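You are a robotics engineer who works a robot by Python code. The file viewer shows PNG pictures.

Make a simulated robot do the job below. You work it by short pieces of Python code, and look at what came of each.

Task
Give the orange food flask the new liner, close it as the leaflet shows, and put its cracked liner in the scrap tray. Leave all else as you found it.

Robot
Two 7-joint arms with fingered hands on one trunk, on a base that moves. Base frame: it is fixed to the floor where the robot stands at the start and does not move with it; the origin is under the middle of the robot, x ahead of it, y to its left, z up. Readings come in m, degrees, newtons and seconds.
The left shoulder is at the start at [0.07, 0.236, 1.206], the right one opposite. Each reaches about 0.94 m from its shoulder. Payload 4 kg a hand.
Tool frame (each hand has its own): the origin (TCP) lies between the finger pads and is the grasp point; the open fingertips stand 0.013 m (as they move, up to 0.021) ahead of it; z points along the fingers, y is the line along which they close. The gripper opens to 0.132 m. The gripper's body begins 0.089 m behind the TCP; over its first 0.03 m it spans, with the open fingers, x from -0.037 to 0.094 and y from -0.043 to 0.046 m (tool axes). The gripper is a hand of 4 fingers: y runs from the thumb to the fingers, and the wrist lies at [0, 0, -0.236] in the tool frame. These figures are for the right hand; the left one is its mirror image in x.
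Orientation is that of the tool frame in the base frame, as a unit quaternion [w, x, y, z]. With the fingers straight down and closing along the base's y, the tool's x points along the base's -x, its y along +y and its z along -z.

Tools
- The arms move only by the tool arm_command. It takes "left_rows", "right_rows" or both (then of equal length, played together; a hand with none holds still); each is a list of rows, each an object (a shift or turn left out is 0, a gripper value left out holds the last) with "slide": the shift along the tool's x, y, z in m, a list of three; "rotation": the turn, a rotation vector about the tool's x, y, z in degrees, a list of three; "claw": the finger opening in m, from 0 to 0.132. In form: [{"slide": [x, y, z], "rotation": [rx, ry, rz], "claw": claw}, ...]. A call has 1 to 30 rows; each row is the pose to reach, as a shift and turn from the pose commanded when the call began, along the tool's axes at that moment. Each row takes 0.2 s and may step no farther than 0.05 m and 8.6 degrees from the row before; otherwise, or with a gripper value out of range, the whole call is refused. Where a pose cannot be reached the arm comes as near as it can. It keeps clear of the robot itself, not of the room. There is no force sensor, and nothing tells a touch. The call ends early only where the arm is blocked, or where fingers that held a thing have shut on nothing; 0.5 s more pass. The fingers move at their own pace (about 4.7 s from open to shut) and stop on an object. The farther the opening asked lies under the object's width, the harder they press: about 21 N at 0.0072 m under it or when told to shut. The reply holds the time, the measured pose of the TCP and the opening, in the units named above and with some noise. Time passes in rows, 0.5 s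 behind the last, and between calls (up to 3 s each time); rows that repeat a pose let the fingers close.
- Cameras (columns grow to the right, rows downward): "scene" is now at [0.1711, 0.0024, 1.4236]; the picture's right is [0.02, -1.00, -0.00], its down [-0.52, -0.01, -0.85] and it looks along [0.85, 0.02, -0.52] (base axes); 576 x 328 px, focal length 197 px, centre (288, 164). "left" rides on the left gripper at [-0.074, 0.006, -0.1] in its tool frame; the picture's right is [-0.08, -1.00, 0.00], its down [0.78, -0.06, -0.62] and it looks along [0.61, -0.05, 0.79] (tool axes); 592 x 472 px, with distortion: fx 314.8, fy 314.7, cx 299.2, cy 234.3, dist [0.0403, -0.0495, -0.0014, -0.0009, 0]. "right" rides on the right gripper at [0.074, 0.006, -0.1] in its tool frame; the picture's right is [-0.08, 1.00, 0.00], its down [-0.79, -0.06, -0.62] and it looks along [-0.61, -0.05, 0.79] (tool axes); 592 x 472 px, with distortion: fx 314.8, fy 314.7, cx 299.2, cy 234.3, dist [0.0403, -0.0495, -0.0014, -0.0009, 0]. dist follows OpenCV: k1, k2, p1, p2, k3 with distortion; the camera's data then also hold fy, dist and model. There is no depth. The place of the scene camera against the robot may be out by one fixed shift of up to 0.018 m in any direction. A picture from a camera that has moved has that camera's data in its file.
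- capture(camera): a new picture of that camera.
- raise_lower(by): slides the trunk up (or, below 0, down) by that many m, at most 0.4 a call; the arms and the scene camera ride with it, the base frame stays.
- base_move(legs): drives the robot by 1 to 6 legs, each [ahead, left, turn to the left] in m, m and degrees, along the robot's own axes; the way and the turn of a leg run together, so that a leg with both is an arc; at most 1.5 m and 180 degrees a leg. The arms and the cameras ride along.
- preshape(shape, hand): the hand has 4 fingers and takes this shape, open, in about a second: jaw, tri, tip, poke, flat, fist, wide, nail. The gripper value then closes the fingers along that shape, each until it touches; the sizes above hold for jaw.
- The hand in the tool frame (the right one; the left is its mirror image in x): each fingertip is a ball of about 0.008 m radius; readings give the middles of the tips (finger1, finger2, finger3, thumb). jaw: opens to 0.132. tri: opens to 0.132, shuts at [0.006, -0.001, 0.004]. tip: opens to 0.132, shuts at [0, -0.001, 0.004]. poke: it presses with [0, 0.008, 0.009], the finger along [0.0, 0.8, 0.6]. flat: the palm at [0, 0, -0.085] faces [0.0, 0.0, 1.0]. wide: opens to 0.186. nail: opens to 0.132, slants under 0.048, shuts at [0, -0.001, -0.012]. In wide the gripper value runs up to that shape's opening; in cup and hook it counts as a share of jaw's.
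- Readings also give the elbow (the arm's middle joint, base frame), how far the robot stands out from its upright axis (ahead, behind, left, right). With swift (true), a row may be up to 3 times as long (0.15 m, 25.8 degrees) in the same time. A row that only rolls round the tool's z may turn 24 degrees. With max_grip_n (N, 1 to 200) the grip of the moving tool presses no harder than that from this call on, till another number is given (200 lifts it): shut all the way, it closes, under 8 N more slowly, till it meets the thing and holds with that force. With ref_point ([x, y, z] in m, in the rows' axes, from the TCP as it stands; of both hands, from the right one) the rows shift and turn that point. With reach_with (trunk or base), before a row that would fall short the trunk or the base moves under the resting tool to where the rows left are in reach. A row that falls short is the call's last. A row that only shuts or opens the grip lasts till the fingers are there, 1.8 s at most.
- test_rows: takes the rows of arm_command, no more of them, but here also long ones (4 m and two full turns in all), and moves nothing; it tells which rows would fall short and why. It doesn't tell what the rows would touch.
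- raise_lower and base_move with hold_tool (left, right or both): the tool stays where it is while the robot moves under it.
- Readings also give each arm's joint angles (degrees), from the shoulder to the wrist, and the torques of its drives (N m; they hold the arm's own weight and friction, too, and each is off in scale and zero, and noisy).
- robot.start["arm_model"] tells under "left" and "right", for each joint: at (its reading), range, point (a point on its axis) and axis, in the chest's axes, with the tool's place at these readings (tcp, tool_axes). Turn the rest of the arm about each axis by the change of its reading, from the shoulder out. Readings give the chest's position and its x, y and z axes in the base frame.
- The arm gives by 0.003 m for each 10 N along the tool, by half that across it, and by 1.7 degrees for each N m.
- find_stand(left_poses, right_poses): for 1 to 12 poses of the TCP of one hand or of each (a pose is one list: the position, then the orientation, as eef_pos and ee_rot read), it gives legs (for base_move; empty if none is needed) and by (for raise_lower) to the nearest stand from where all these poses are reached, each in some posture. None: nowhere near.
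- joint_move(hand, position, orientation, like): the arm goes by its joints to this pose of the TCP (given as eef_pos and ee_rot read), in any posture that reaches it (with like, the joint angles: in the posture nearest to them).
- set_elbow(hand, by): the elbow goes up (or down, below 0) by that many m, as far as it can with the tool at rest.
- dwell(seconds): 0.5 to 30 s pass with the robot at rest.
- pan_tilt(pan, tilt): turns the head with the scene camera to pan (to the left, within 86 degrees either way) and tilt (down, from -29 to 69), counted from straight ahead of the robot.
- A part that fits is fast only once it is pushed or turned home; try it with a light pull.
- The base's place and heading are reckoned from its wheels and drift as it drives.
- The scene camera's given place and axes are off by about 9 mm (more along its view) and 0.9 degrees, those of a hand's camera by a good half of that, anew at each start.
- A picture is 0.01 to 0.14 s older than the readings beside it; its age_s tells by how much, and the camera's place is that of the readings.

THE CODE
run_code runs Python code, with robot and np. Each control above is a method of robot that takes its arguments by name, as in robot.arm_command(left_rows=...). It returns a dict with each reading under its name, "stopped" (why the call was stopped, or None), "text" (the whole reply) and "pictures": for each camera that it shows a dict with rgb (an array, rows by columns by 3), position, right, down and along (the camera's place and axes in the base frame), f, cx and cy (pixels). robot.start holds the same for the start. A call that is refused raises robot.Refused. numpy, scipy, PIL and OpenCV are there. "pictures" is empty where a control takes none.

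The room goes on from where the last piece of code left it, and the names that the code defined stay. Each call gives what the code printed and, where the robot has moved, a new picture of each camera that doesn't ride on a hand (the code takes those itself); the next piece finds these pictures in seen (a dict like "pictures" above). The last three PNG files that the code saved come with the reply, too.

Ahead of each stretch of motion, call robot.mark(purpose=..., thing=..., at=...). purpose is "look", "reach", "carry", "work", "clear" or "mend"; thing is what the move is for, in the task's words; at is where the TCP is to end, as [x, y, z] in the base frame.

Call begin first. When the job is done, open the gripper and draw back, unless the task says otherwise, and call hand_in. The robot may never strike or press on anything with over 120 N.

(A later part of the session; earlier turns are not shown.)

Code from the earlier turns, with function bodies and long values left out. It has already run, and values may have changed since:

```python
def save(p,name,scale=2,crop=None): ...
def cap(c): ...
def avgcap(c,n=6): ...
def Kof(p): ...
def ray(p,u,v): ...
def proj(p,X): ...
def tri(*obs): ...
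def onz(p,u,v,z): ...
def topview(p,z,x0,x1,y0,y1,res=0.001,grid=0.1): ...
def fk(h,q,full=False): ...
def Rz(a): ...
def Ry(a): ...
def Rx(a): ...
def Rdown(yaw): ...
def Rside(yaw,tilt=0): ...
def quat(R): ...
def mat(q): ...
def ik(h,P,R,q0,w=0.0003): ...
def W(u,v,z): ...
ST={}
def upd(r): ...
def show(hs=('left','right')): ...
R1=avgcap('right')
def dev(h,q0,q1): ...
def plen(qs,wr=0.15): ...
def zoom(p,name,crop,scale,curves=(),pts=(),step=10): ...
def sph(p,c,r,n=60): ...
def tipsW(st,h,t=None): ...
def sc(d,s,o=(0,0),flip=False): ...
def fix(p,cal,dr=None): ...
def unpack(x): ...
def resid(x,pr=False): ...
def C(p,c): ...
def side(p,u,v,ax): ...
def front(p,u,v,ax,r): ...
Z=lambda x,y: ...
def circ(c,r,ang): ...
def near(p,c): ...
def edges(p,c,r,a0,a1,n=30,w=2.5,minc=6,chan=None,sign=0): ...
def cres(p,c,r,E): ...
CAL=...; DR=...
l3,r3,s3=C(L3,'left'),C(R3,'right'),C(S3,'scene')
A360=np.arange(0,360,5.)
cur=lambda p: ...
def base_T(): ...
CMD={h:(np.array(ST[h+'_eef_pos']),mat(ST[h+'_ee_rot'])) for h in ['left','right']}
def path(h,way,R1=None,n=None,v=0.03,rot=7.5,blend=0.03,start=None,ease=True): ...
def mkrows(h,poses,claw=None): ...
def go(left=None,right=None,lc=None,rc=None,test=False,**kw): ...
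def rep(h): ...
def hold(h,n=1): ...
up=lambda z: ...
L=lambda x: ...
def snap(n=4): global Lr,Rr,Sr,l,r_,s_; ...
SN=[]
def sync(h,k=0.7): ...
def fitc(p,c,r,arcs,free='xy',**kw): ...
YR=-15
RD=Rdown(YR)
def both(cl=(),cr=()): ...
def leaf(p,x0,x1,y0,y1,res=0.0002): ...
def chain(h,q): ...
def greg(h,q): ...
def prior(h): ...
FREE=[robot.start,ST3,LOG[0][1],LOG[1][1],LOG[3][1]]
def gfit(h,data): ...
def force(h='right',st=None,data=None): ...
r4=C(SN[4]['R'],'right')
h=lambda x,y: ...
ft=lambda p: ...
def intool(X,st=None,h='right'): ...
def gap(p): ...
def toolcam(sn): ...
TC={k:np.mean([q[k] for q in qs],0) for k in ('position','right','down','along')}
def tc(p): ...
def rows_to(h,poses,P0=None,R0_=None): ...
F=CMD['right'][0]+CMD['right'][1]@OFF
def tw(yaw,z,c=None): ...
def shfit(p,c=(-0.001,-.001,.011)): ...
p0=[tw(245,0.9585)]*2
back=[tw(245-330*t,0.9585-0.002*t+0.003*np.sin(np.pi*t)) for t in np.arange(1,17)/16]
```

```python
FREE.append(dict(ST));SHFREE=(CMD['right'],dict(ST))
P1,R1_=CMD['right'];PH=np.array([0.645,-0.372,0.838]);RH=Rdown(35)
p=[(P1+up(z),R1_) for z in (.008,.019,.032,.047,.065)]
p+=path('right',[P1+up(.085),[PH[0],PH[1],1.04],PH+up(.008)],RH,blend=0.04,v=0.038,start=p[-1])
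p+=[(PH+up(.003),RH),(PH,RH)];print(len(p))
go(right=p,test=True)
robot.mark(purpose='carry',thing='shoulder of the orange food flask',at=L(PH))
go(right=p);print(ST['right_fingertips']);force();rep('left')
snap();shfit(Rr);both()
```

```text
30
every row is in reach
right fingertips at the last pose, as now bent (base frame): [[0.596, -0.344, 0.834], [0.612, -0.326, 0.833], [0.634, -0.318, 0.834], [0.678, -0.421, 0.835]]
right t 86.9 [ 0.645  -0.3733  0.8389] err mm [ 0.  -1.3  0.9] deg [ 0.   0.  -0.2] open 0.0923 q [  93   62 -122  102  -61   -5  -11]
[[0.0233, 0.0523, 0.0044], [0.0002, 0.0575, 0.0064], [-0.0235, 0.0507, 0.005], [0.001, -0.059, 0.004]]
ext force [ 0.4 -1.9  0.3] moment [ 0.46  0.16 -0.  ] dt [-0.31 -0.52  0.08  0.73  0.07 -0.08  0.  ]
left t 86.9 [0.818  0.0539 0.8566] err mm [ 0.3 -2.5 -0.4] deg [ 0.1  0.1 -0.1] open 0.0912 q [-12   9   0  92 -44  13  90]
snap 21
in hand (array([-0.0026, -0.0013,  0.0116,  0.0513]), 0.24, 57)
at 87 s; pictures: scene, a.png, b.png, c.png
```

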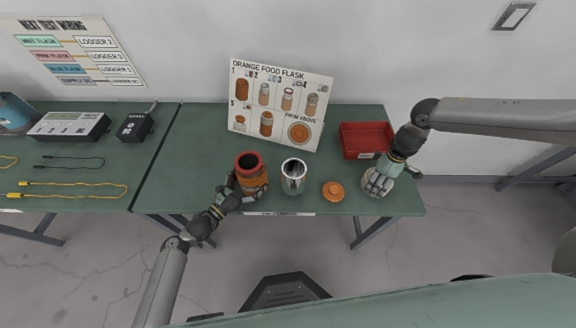

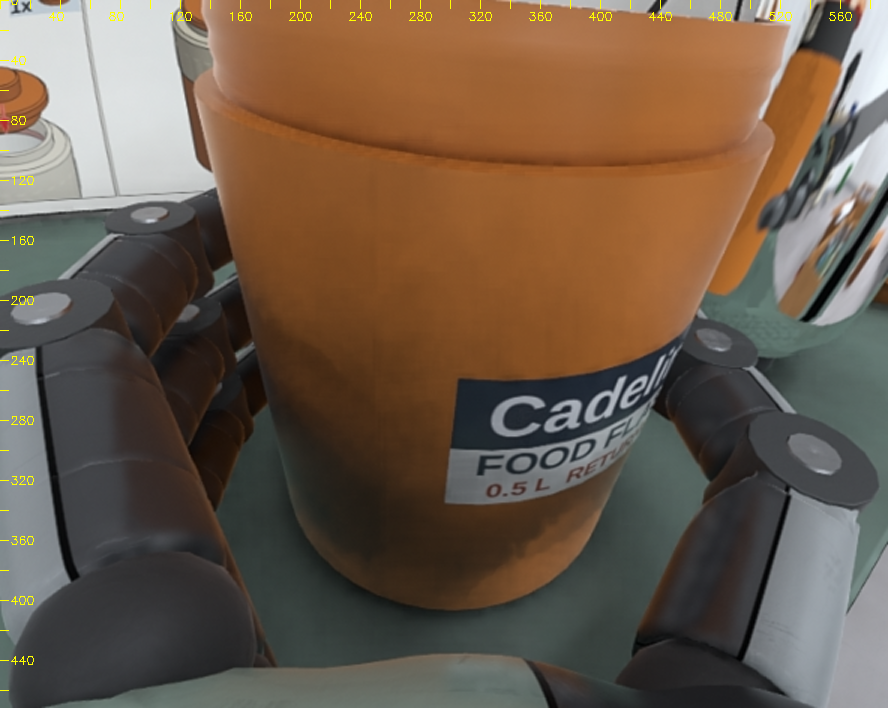

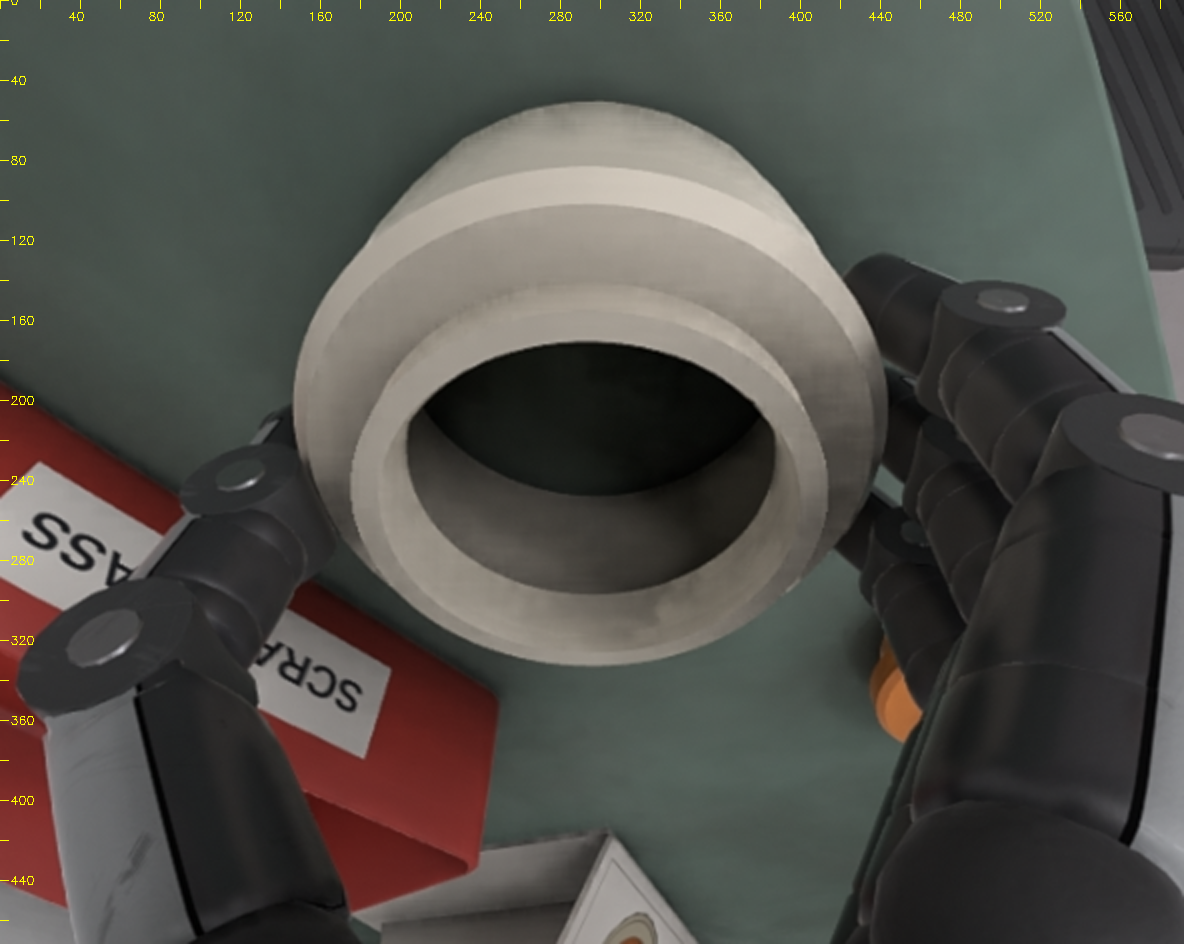

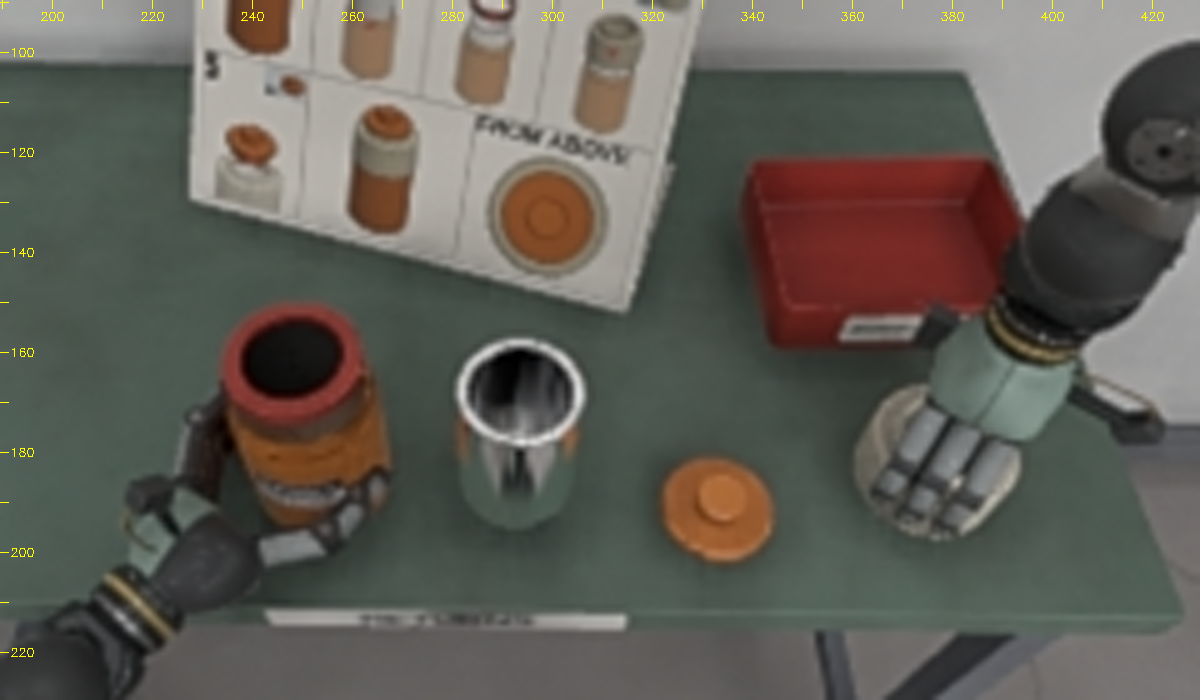

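```python
FREE.append(dict(ST))
PH=PH-up(.002)
robot.mark(purpose='clear',thing='shoulder of the orange food flask',at=L(PH))
go(right=[(PH,RH)]*2,rc=[None,0.118]);snap(3);shfit(Rr)
robot.mark(purpose='reach',thing='sealing ring of the orange food flask',at=L(F+up(0.96)))
OFF=np.array([0.0,-0.001,0])
p=path('right',[[PH[0],PH[1],1.01],tw(YR,1.012)[0]],RD,blend=0.06,v=0.04);print(len(p))
go(right=p);FREE.append(dict(ST));rep('left')
snap();zoom(r_,'b.png',(150,0,450,280),4);zoom(s_,'c.png',(220,130,320,210),10)
```

```text
right t 88.6 [ 0.6442 -0.3729  0.8377] err mm [-0.8 -0.9  1.7] deg [ 0.   0.  -0.1] open 0.1183 q [  93   62 -122  102  -61   -4  -11]
snap 22
in hand (array([-0.0026, -0.0015,  0.0131,  0.0513]), 0.17, 58)
20
right t 93.1 [0.8181 0.0595 1.0156] err mm [1.6 1.5 3.6] deg [ 0.   0.2 -0.2] open 0.1184 q [ 111   -4 -113   81  -68   24   86]
left t 93.1 [0.8186 0.0571 0.8559] err mm [ 0.9  0.7 -1.1] deg [-0.1  0.2 -0.1] open 0.0912 q [-12   9   0  92 -44  13  90]
snap 23
at 93 s; pictures: scene, b.png, c.png
```

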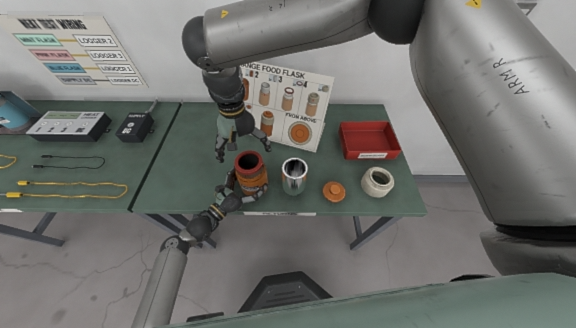

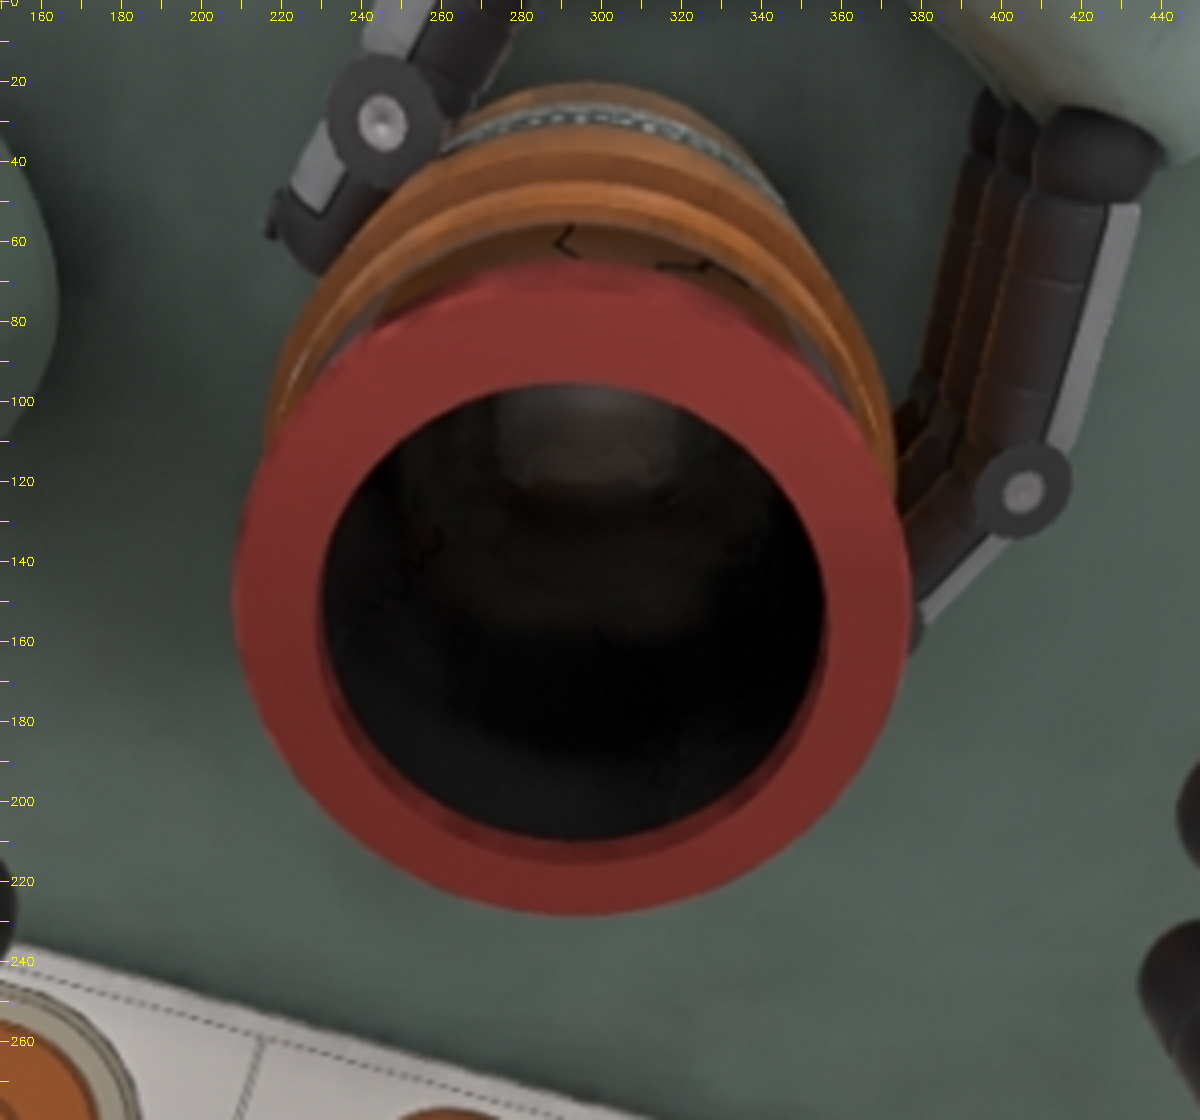

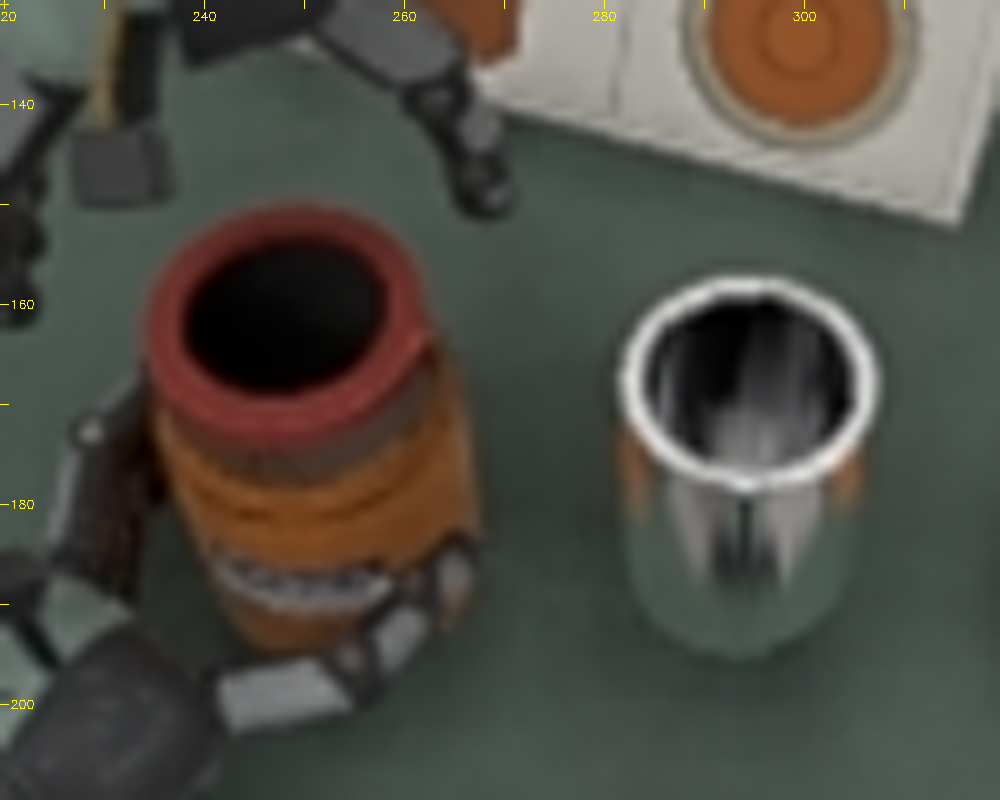

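```python
q=tc(Rr);zt=ST['right_eef_pos'][2];print(zt,r_['position'][2]-TC['position'][2])
print('step',fitc(q,[0,-.003,.9129-zt],.0505,[(-40,40)],'xy',w=3,minc=3), fitc(q,[0,-.003,.8053-zt],.0512,[(-40,40)],'xy',w=4,minc=3))
for z in (.958,.961,.964):
    a=fitc(q,[-.001,-.0035,z-zt],.0445,[(70,290)],'xyr',w=6);b=fitc(q,[-.001,-.0035,z-zt],.033,[(-80,80)],'xyr',w=6);print(z,a,b)
    print('  scene',fitc(s_,F+up(z),.0445,[(90,270)],'xyr',w=2),fitc(s_,F+up(z),.033,[(-90,90)],'xyr',w=2))
a=fitc(q,[-.001,-.0035,.962-zt],.0445,[(70,290)],'xyr',w=6)[0]
for nm,v,rr in [('ring top near',71.8,a[3]),('ring bottom near',64.5,a[3]),('body top outer',50.5,.0473),('body top inner',54.5,.045)]: print(nm,front(q,294,v,a,rr)+zt)
def backz(p,u,v,ax,r):
    o,d=ray(p,u,v);a=d[:2]@d[:2];w=o[:2]-ax[:2];b=w@d[:2];t=(-b+np.sqrt(b*b-a*(w@w-r*r)))/a;return (o+t*d)[2]
print('inner lip',backz(q,294,215.3,a,.0333)+zt,backz(q,294,209.5,a,.0333)+zt)
q8=tc(SN[8]['R']);print('from inside the shoulder',[backz(q8,298,v,np.array([0,-.0008]),.0333)+.9504 for v in (330.5,302,291)])
ql_=C(SN[21]['L'],'left');Fl=fitc(ql_,F+up(.8053),.0512,[(-60,60)],'xy',w=8,minc=3)[0];print(Fl)
print('spigot',side(ql_,141,30,Fl),side(ql_,513,50,Fl),'body',side(ql_,150,150,Fl),side(ql_,488,150,Fl),front(ql_,400,12,Fl,.047),front(ql_,400,117,Fl,.0505))
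```

```text
1.0156 1.0158731489670594
step (array([-0.    , -0.0036, -0.1027,  0.0505]), 0.15, 28) (array([ 0.0009, -0.0033, -0.2103,  0.0512]), 0.14, 29)
0.958 (array([ 0.0012, -0.0039, -0.0576,  0.0451]), 0.13, 30) (array([ 0.0016, -0.004 , -0.0576,  0.0343]), 0.09, 30)
  scene (array([0.8169, 0.0548, 0.958 , 0.0438]), 0.08, 30) (array([0.8186, 0.0546, 0.958 , 0.0332]), 0.1, 30)
0.961 (array([-0.0002, -0.0037, -0.0546,  0.0442]), 0.14, 30) (array([ 0.0002, -0.0038, -0.0546,  0.0337]), 0.09, 30)
  scene (array([0.8146, 0.0549, 0.961 , 0.0435]), 0.08, 30) (array([0.8163, 0.0547, 0.961 , 0.033 ]), 0.09, 30)
0.964 (array([-0.0016, -0.0035, -0.0516,  0.0434]), 0.12, 30) (array([-0.0013, -0.0036, -0.0516,  0.033 ]), 0.09, 30)
  scene (array([0.8124, 0.0551, 0.964 , 0.0433]), 0.08, 30) (array([0.814 , 0.0549, 0.964 , 0.0328]), 0.1, 30)
ring top near 0.9681484661390827
ring bottom near 0.9529037823592992
body top outer 0.9375616714433204
body top inner 0.9338159780214363
inner lip 0.9631536112746645 0.9570097806058944
from inside the shoulder [np.float64(0.9768208822022343), np.float64(0.9625863507075642), np.float64(0.9563705954469608)]
[0.815  0.0542 0.8053 0.0512]
spigot (np.float64(0.046767334662146914), np.float64(0.917944843825196)) (np.float64(0.04690085440527791), np.float64(0.9206403957986322)) body (np.float64(0.05076678152517403), np.float64(0.8902407264484652)) (np.float64(0.05054020015286178), np.float64(0.8989026279157963)) 0.9264821771443779 0.9122607840113933
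at 93 s; pictures: none, as the robot has not moved
```

```python
sync('right',0.7)
Fm=np.array(ST['right_eef_pos'])+mat(ST['right_ee_rot'])@[-0.0007,-0.0037,0];print(Fm)
F=np.array([0.8170,0.0560,0])
GR=tw(YR,0.962)[0]
robot.mark(purpose='reach',thing='sealing ring of the orange food flask',at=L(GR))
go(right=path('right',[GR],RD,v=0.02),rc=0.106);rep('left');FREE.append(dict(ST))
snap()
def ringfit(p,c=(0,-.001,0)):
    q=tc(p);a=fitc(q,c,.0442,[(120,240),(60,85),(275,300)],'xyz',w=10);b=fitc(q,a[0][:3],.0336,[(-85,85)],'xyz',w=6);print('ring in hand',a,b);return a[0]
a=ringfit(Rr);q=tc(Rr);zoom(q,'b.png',(100,40,500,330),3,[proj(q,circ(a[:3],a[3],A360)),proj(q,circ(a[:3]-up(.011),a[3],A360))])
```

```text
[0.8178 0.0557 1.0156]
right t 95.1 [0.814  0.0544 0.9608] err mm [-3.3 -2.6 -1.2] deg [-0.  -0.2  0.1] open 0.1038 q [ 105   -4 -116   81  -66   18   87]
left t 95.1 [0.8186 0.057  0.8559] err mm [ 0.9  0.6 -1.1] deg [-0.1  0.2 -0.1] open 0.0912 q [-12   9   0  92 -44  13  90]
snap 24
ring in hand (array([-0.0005,  0.0011, -0.0015,  0.0442]), 0.1, 90) (array([-0.0005,  0.0011, -0.0002,  0.0336]), 0.12, 28)
at 95 s; pictures: scene, b.png
```

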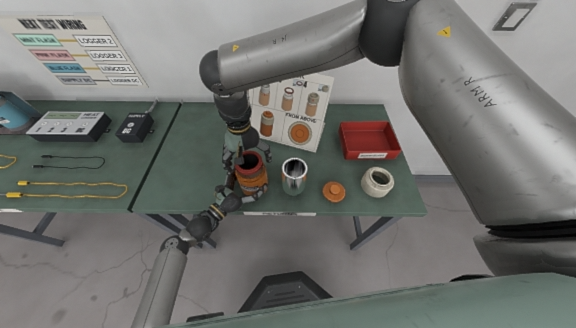

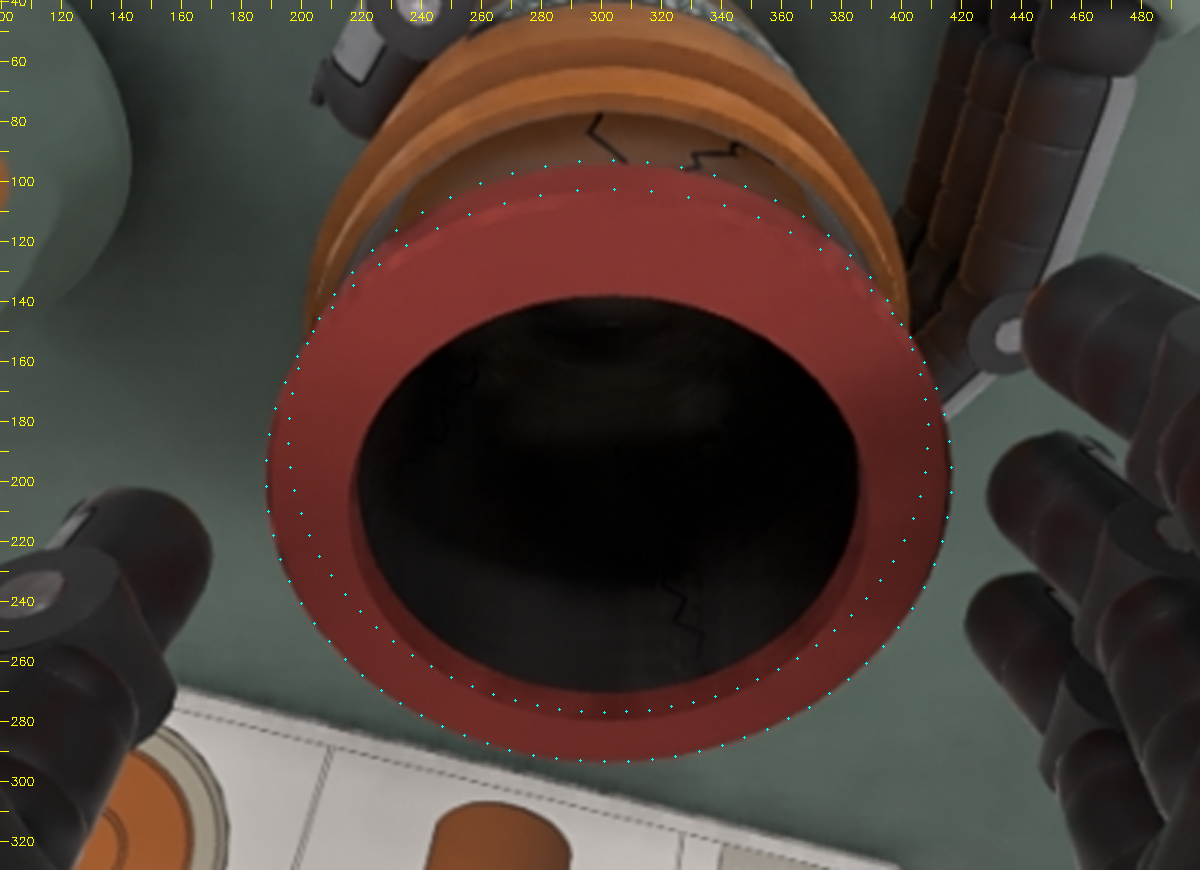

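```python
sync('right',0.5)
GR=CMD['right'][0]+0.002*RD[:,1]+up(.0005)
go(right=[(GR,RD)]*2,rc=[None,0.0],max_grip_n=12);print(ST['right_fingertips']);snap(3);ringfit(Rr);RING_ON=len(SN)-1
robot.mark(purpose='carry',thing='sealing ring of the orange food flask',at=[0.767,-0.262,0.816])
go(right=path('right',[GR+up(.02)],n=4,ease=False));print(ST['right_fingertips']);force()
snap();a=ringfit(Rr);q=tc(Rr);zoom(q,'b.png',(100,40,500,330),3,[proj(q,circ(a[:3],a[3],A360)),proj(q,circ(a[:3]-up(.01),a[3],A360))]);zoom(s_,'c.png',(220,130,320,210),8)
```

```text
right t 97.4 [0.8158 0.0552 0.9618] err mm [-0.3 -2.4 -0.1] deg [-0.  -0.2  0.1] open 0.0754 q [ 105   -4 -115   81  -66   18   87]
[[0.0233, 0.0436, 0.0049], [-0.0008, 0.0481, 0.0046], [-0.0227, 0.0427, 0.0052], [-0.0003, -0.0521, 0.003]]
snap 25
ring in hand (array([-0.0003, -0.0023, -0.0015,  0.0442]), 0.45, 83) (array([-0.0001, -0.0023, -0.0015,  0.0336]), 0.3, 29)
right t 98.6 [0.8166 0.0569 0.9822] err mm [ 0.5 -0.7  0.3] deg [-0.  -0.2  0.1] open 0.0753 q [ 107   -4 -114   82  -67   20   86]
[[0.023, 0.0422, 0.005], [-0.0008, 0.0481, 0.0046], [-0.0227, 0.0427, 0.0052], [-0.0003, -0.0521, 0.003]]
ext force [-0.8  0.3 -0.3] moment [-0.03 -0.22  0.01] dt [ 0.17  0.22 -0.12 -0.36 -0.04  0.03  0.01]
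snap 26
ring in hand (array([-0.0004, -0.0027, -0.0012,  0.0442]), 0.42, 88) (array([ 0.0002, -0.0028, -0.0021,  0.0336]), 0.4, 28)
at 99 s; pictures: scene, b.png, c.png
```

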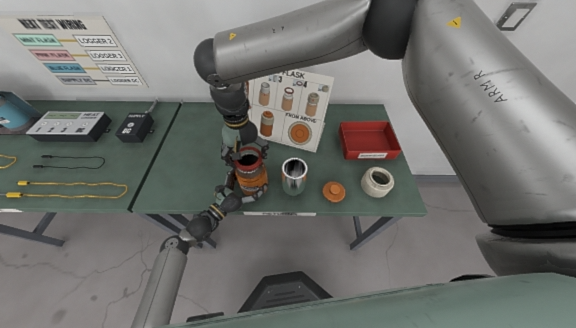

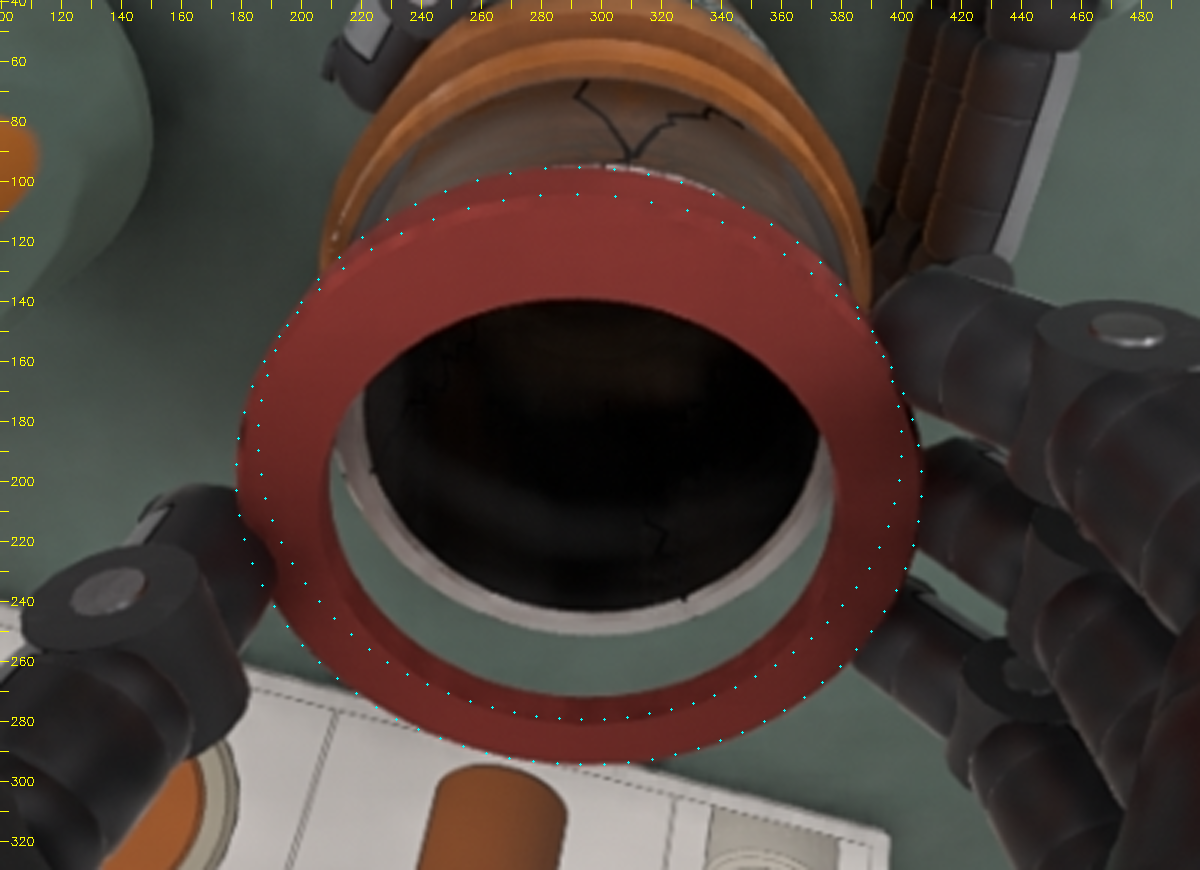

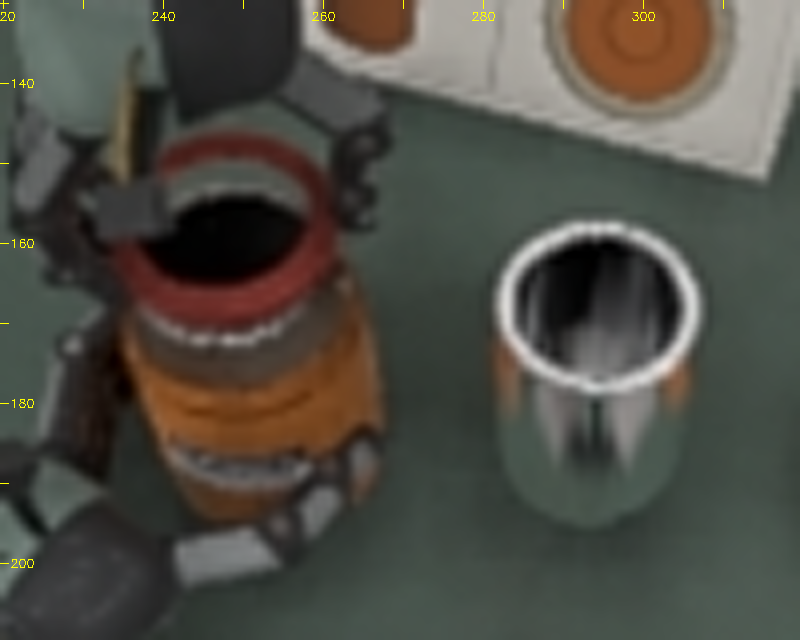

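```python
FREE.append(dict(ST))
r1=fix(R1,CAL['right'],DR);s15=C(SN[15]['S'],'scene');r15=C(SN[15]['R'],'right');r21=C(SN[21]['R'],'right')
g=lambda x,y:((x+.5)/5-.5+190,(y+.5)/5-.5+90)
TR={}
TR['fl']=tri((r1,*h(505,487)),(s15,*g(785,305)),(r15,*h(560,811)),(r21,*h(476,868)),(r4,*h(410,852)))
TR['fr']=tri((r1,*h(293,437)),(s15,*g(1054,299)),(r15,*h(483,909)))
TR['br']=tri((r1,*h(293,548)),(s15,*g(994,157)),(r15,*h(652,932)))
TR['bl']=tri((r1,*h(481,583)),(s15,*g(752,159)),(r3,*(591-np.array(h(1046,516))[0],471-np.array(h(1046,516))[1])))
for k,v in TR.items(): print(k,v)
print(onz(r21,*h(499,698),.803))
print('old liner rim',fitc(tc(Rr),[0,-.002,-.026],.0397,[(140,220)],'xyz',w=6))
```

```text
fl (array([ 0.7925, -0.3285,  0.8597]), [0.0018, 0.0025, 0.0021, 0.0005, 0.0006])
fr (array([ 0.7166, -0.5324,  0.857 ]), [0.0019, 0.0033, 0.0015])
br (array([ 0.8704, -0.5935,  0.8563]), [0.0008, 0.0015, 0.0006])
bl (array([ 0.9406, -0.3845,  0.8645]), [0.0017, 0.0028, 0.0018])
[ 0.7881 -0.331   0.803 ]
old liner rim (array([-0.0002, -0.0014, -0.0279,  0.0397]), 0.11, 30)
at 99 s; pictures: none, as the robot has not moved
```

```python
PR=np.array([0.768,-0.252,0.8155])
P1=CMD['right'][0]
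p=path('right',[P1+up(.018),[PR[0],PR[1],1.0],PR+up(.010)],RD,blend=0.05,v=0.034)+[(PR+up(.004),RD),(PR,RD)];print(len(p))
robot.mark(purpose='carry',thing='sealing ring of the orange food flask',at=L(PR))
go(right=p);print(ST['right_fingertips']);force();rep('left')
snap();a=ringfit(Rr);zoom(r_,'b.png',(0,0,592,472),2,step=20)
```

```text
21
right t 103.3 [ 0.7674 -0.2535  0.8154] err mm [-0.6 -1.5 -0.1] deg [-0.  -0.2  0.1] open 0.0752 q [  92   33 -126   87  -55    3   55]
[[0.023, 0.0422, 0.005], [-0.0008, 0.0481, 0.0046], [-0.0227, 0.0427, 0.0052], [-0.0003, -0.0521, 0.003]]
ext force [ 0.8 -0.3 -0.9] moment [ 0.07  0.23 -0.02] dt [ 0.3   0.02  0.12  0.32  0.02 -0.04 -0.02]
left t 103.3 [0.8177 0.0567 0.8577] err mm [0.  0.3 0.7] deg [ 0.   0.2 -0.2] open 0.0911 q [-12   9   0  92 -44  13  90]
snap 27
ring in hand (array([-0.0001, -0.0029, -0.0013,  0.0442]), 0.34, 90) (array([-0.0008, -0.0026,  0.0005,  0.0336]), 0.12, 30)
at 103 s; pictures: scene, b.png
```

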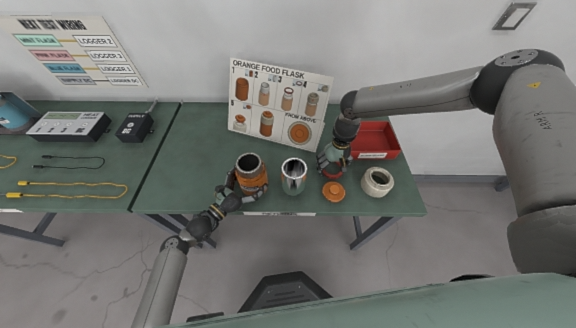

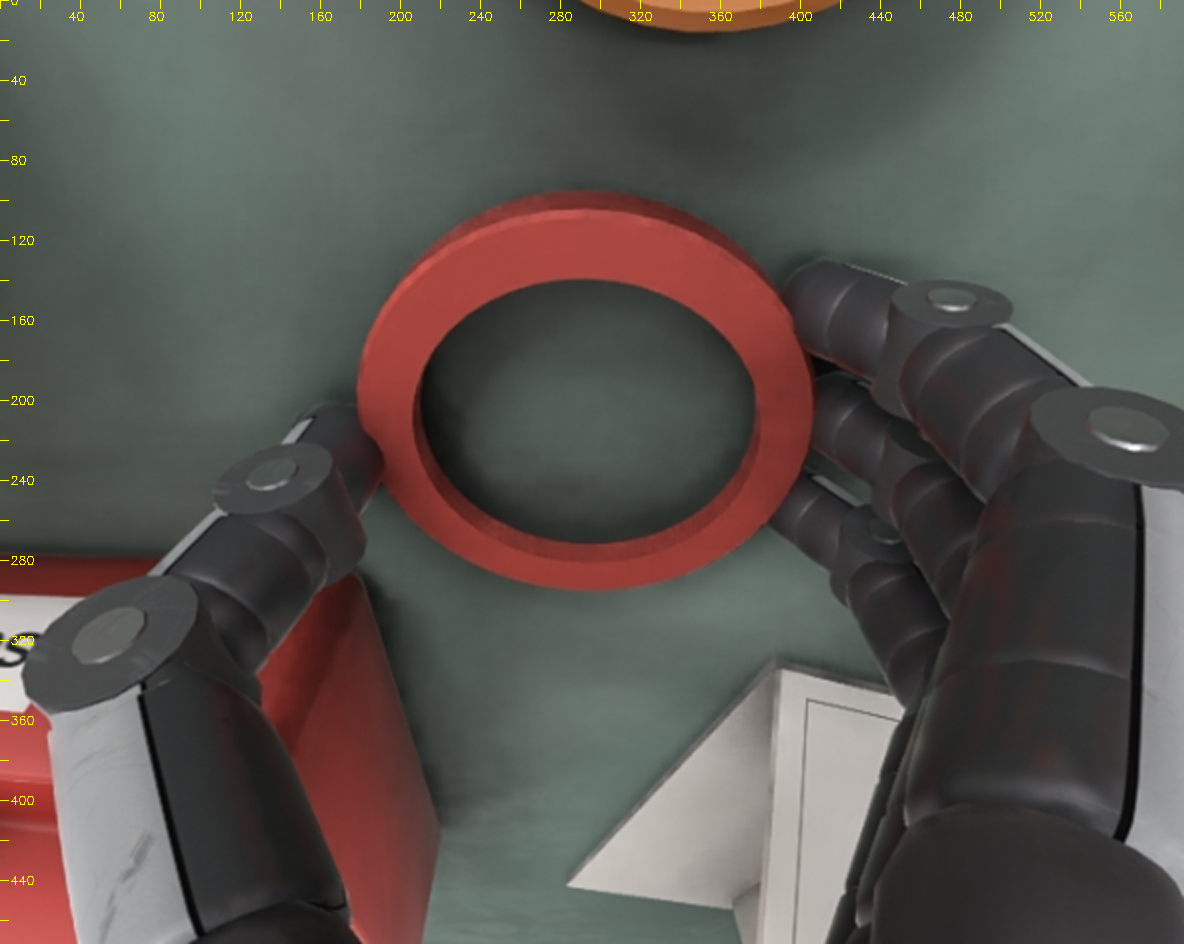

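```python
FREE.append(dict(ST))
PR=PR-up(.0015)
robot.mark(purpose='clear',thing='sealing ring of the orange food flask',at=L(PR))
go(right=[(PR,RD)]*2,rc=[None,0.104]);snap(3);ringfit(Rr);RING_DOWN=len(SN)-1
GO=GR.copy();GO[2]=0.946
robot.mark(purpose='reach',thing='cracked liner',at=L(GO))
p=path('right',[[PR[0],PR[1],1.0],[GO[0],GO[1],1.0],GO+up(.012)],RD,blend=0.04,v=0.038)+[(GO+up(.004),RD),(GO,RD)];print(len(p))
print(np.array([x[0] for x in p]))
```

```text
right t 105.5 [ 0.7679 -0.2537  0.8147] err mm [-0.1 -1.7  0.7] deg [ 0.1 -0.2  0.1] open 0.1044 q [  92   33 -126   87  -55    3   55]
snap 28
ring in hand (array([-0.0001, -0.0036, -0.0034,  0.0442]), 0.17, 90) (array([-0.0009, -0.0031, -0.0014,  0.0336]), 0.11, 30)
20
[[ 0.768  -0.252   0.8303]
 [ 0.768  -0.252   0.8504]
 [ 0.768  -0.252   0.8742]
 [ 0.768  -0.252   0.9015]
 [ 0.768  -0.252   0.9317]
 [ 0.768  -0.2518  0.9644]
 [ 0.7703 -0.2369  0.9941]
 [ 0.7757 -0.2024  1.    ]
 [ 0.7814 -0.1661  1.    ]
 [ 0.787  -0.1298  1.    ]
 [ 0.7925 -0.0942  1.    ]
 [ 0.7979 -0.0599  1.    ]
 [ 0.8029 -0.0276  1.    ]
 [ 0.8075  0.0022  1.    ]
 [ 0.8117  0.0291  0.9995]
 [ 0.8152  0.0512  0.9924]
 [ 0.8161  0.0576  0.9743]
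 [ 0.8161  0.0576  0.958 ]
 [ 0.8161  0.0576  0.95  ]
 [ 0.8161  0.0576  0.946 ]]
at 106 s; pictures: scene
```

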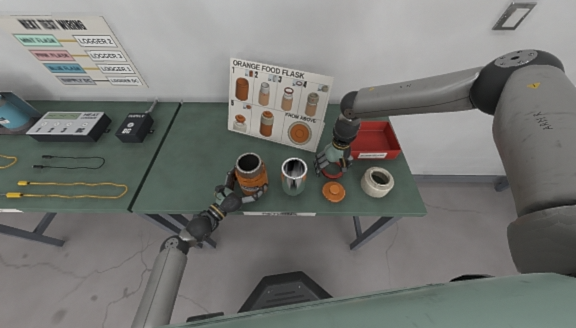

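```python
go(right=p,rc=[None,None,0.11]);FREE.append(dict(ST));rep('left')
snap()
def rimfit(p,c=(0,-.001,0.009),w=10,pr=True):
    q=tc(p);a=fitc(q,c,.0397,[(130,230)],'xyz',w=w);b=fitc(q,a[0][:3],.0350,[(-75,75),(105,255)],'xyzr',w=8,chan=[.33]*3,sign=1)
    if pr: print('rim in hand',a,b)
    return a[0],b[0]
a,b=rimfit(Rr);q=tc(Rr);zoom(q,'b.png',(100,10,500,350),3,[proj(q,circ(a[:3],a[3],A360)),proj(q,circ(b[:3],b[3],A360))])
```

```text
right t 109.9 [0.8162 0.0584 0.9459] err mm [ 0.1  0.8 -0.1] deg [-0.1 -0.1  0.1] open 0.1077 q [ 102   -5 -115   79  -66   16   85]
left t 109.9 [0.8184 0.0574 0.8572] err mm [0.7 1.  0.2] deg [ 0.   0.2 -0. ] open 0.0911 q [-12   9   0  93 -44  13  90]
snap 29
rim in hand (array([ 0.0004, -0.0021,  0.0074,  0.0397]), 0.12, 30) (array([-0.0618,  0.0046,  0.0858,  0.0056]), 0.12, 58)
at 110 s; pictures: scene, b.png
```

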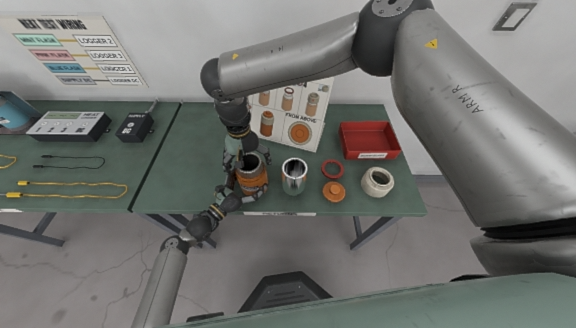

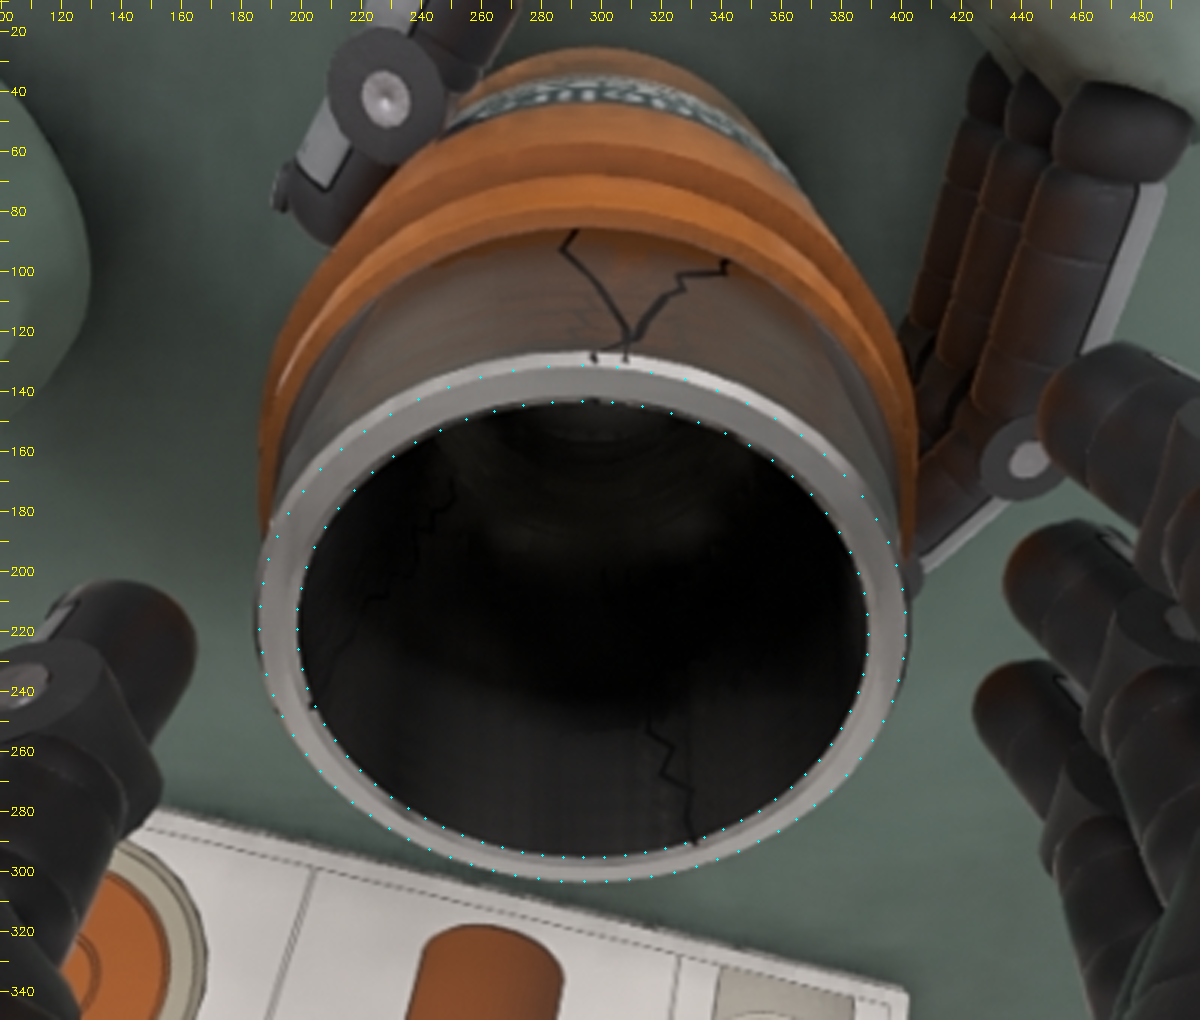

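```python
def rimfit(p,c=(0,-.001,0.009),w=10,pr=True):
    q=tc(p);b=fitc(q,c,.0350,[(-75,75),(105,255)],'xyz',w=w,chan=[.33]*3,sign=1);a=fitc(q,b[0][:3],.0397,[(130,230)],'xyz',w=4)
    if pr: print('rim in hand',a,b)
    return a[0],b[0]
rimfit(Rr)
go(right=hold('right'),rc=0.0,max_grip_n=12);print(ST['right_fingertips']);snap(3);rimfit(Rr);OLD_IN=len(SN)-1
PTy=np.array([0.825,-0.425,0.946])
robot.mark(purpose='carry',thing='cracked liner',at=L(PTy))
go(right=path('right',[GO+up(.145)],v=0.022));print(ST['right_fingertips']);force();rep('left')
snap();a,b=rimfit(Rr);OLD_UP=len(SN)-1;both()
```

```text
rim in hand (array([-0.0003, -0.002 ,  0.0079,  0.0397]), 0.09, 30) (array([-0.0008, -0.002 ,  0.0077,  0.035 ]), 0.11, 58)
right t 112.6 [0.8162 0.0582 0.946 ] err mm [0.1 0.6 0. ] deg [-0.1 -0.1  0.1] open 0.0709 q [ 102   -5 -115   79  -66   16   85]
[[0.0231, 0.0377, 0.0045], [0.0001, 0.0449, 0.0048], [-0.0238, 0.0389, 0.0044], [-0.0003, -0.049, 0.0028]]
snap 30
rim in hand (array([-0.0001, -0.0025,  0.0085,  0.0397]), 0.11, 30) (array([-0.0008, -0.0025,  0.0085,  0.035 ]), 0.2, 57)
right t 115.0 [0.8163 0.0563 1.0893] err mm [ 0.2 -1.3 -1.7] deg [-0.1 -0.1  0.1] open 0.0707 q [ 120   -4 -113   82  -69   33   87]
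[[0.0231, 0.0377, 0.0045], [0.0001, 0.0449, 0.0048], [-0.0238, 0.0389, 0.0044], [-0.0003, -0.049, 0.0028]]
ext force [-0.6 -0.5 -1.2] moment [ 0.1  -0.08 -0.02] dt [ 0.5  -0.03  0.39 -0.4   0.04 -0.05 -0.02]
left t 115.0 [0.8185 0.0574 0.8572] err mm [0.8 1.  0.2] deg [-0.   0.1 -0.2] open 0.0911 q [-12   9   0  92 -44  13  90]
snap 31
rim in hand (array([-0.0003, -0.0025,  0.0086,  0.0397]), 0.12, 28) (array([-0.0008, -0.0028,  0.0083,  0.035 ]), 0.23, 59)
at 115 s; pictures: scene, a.png, b.png, c.png
```

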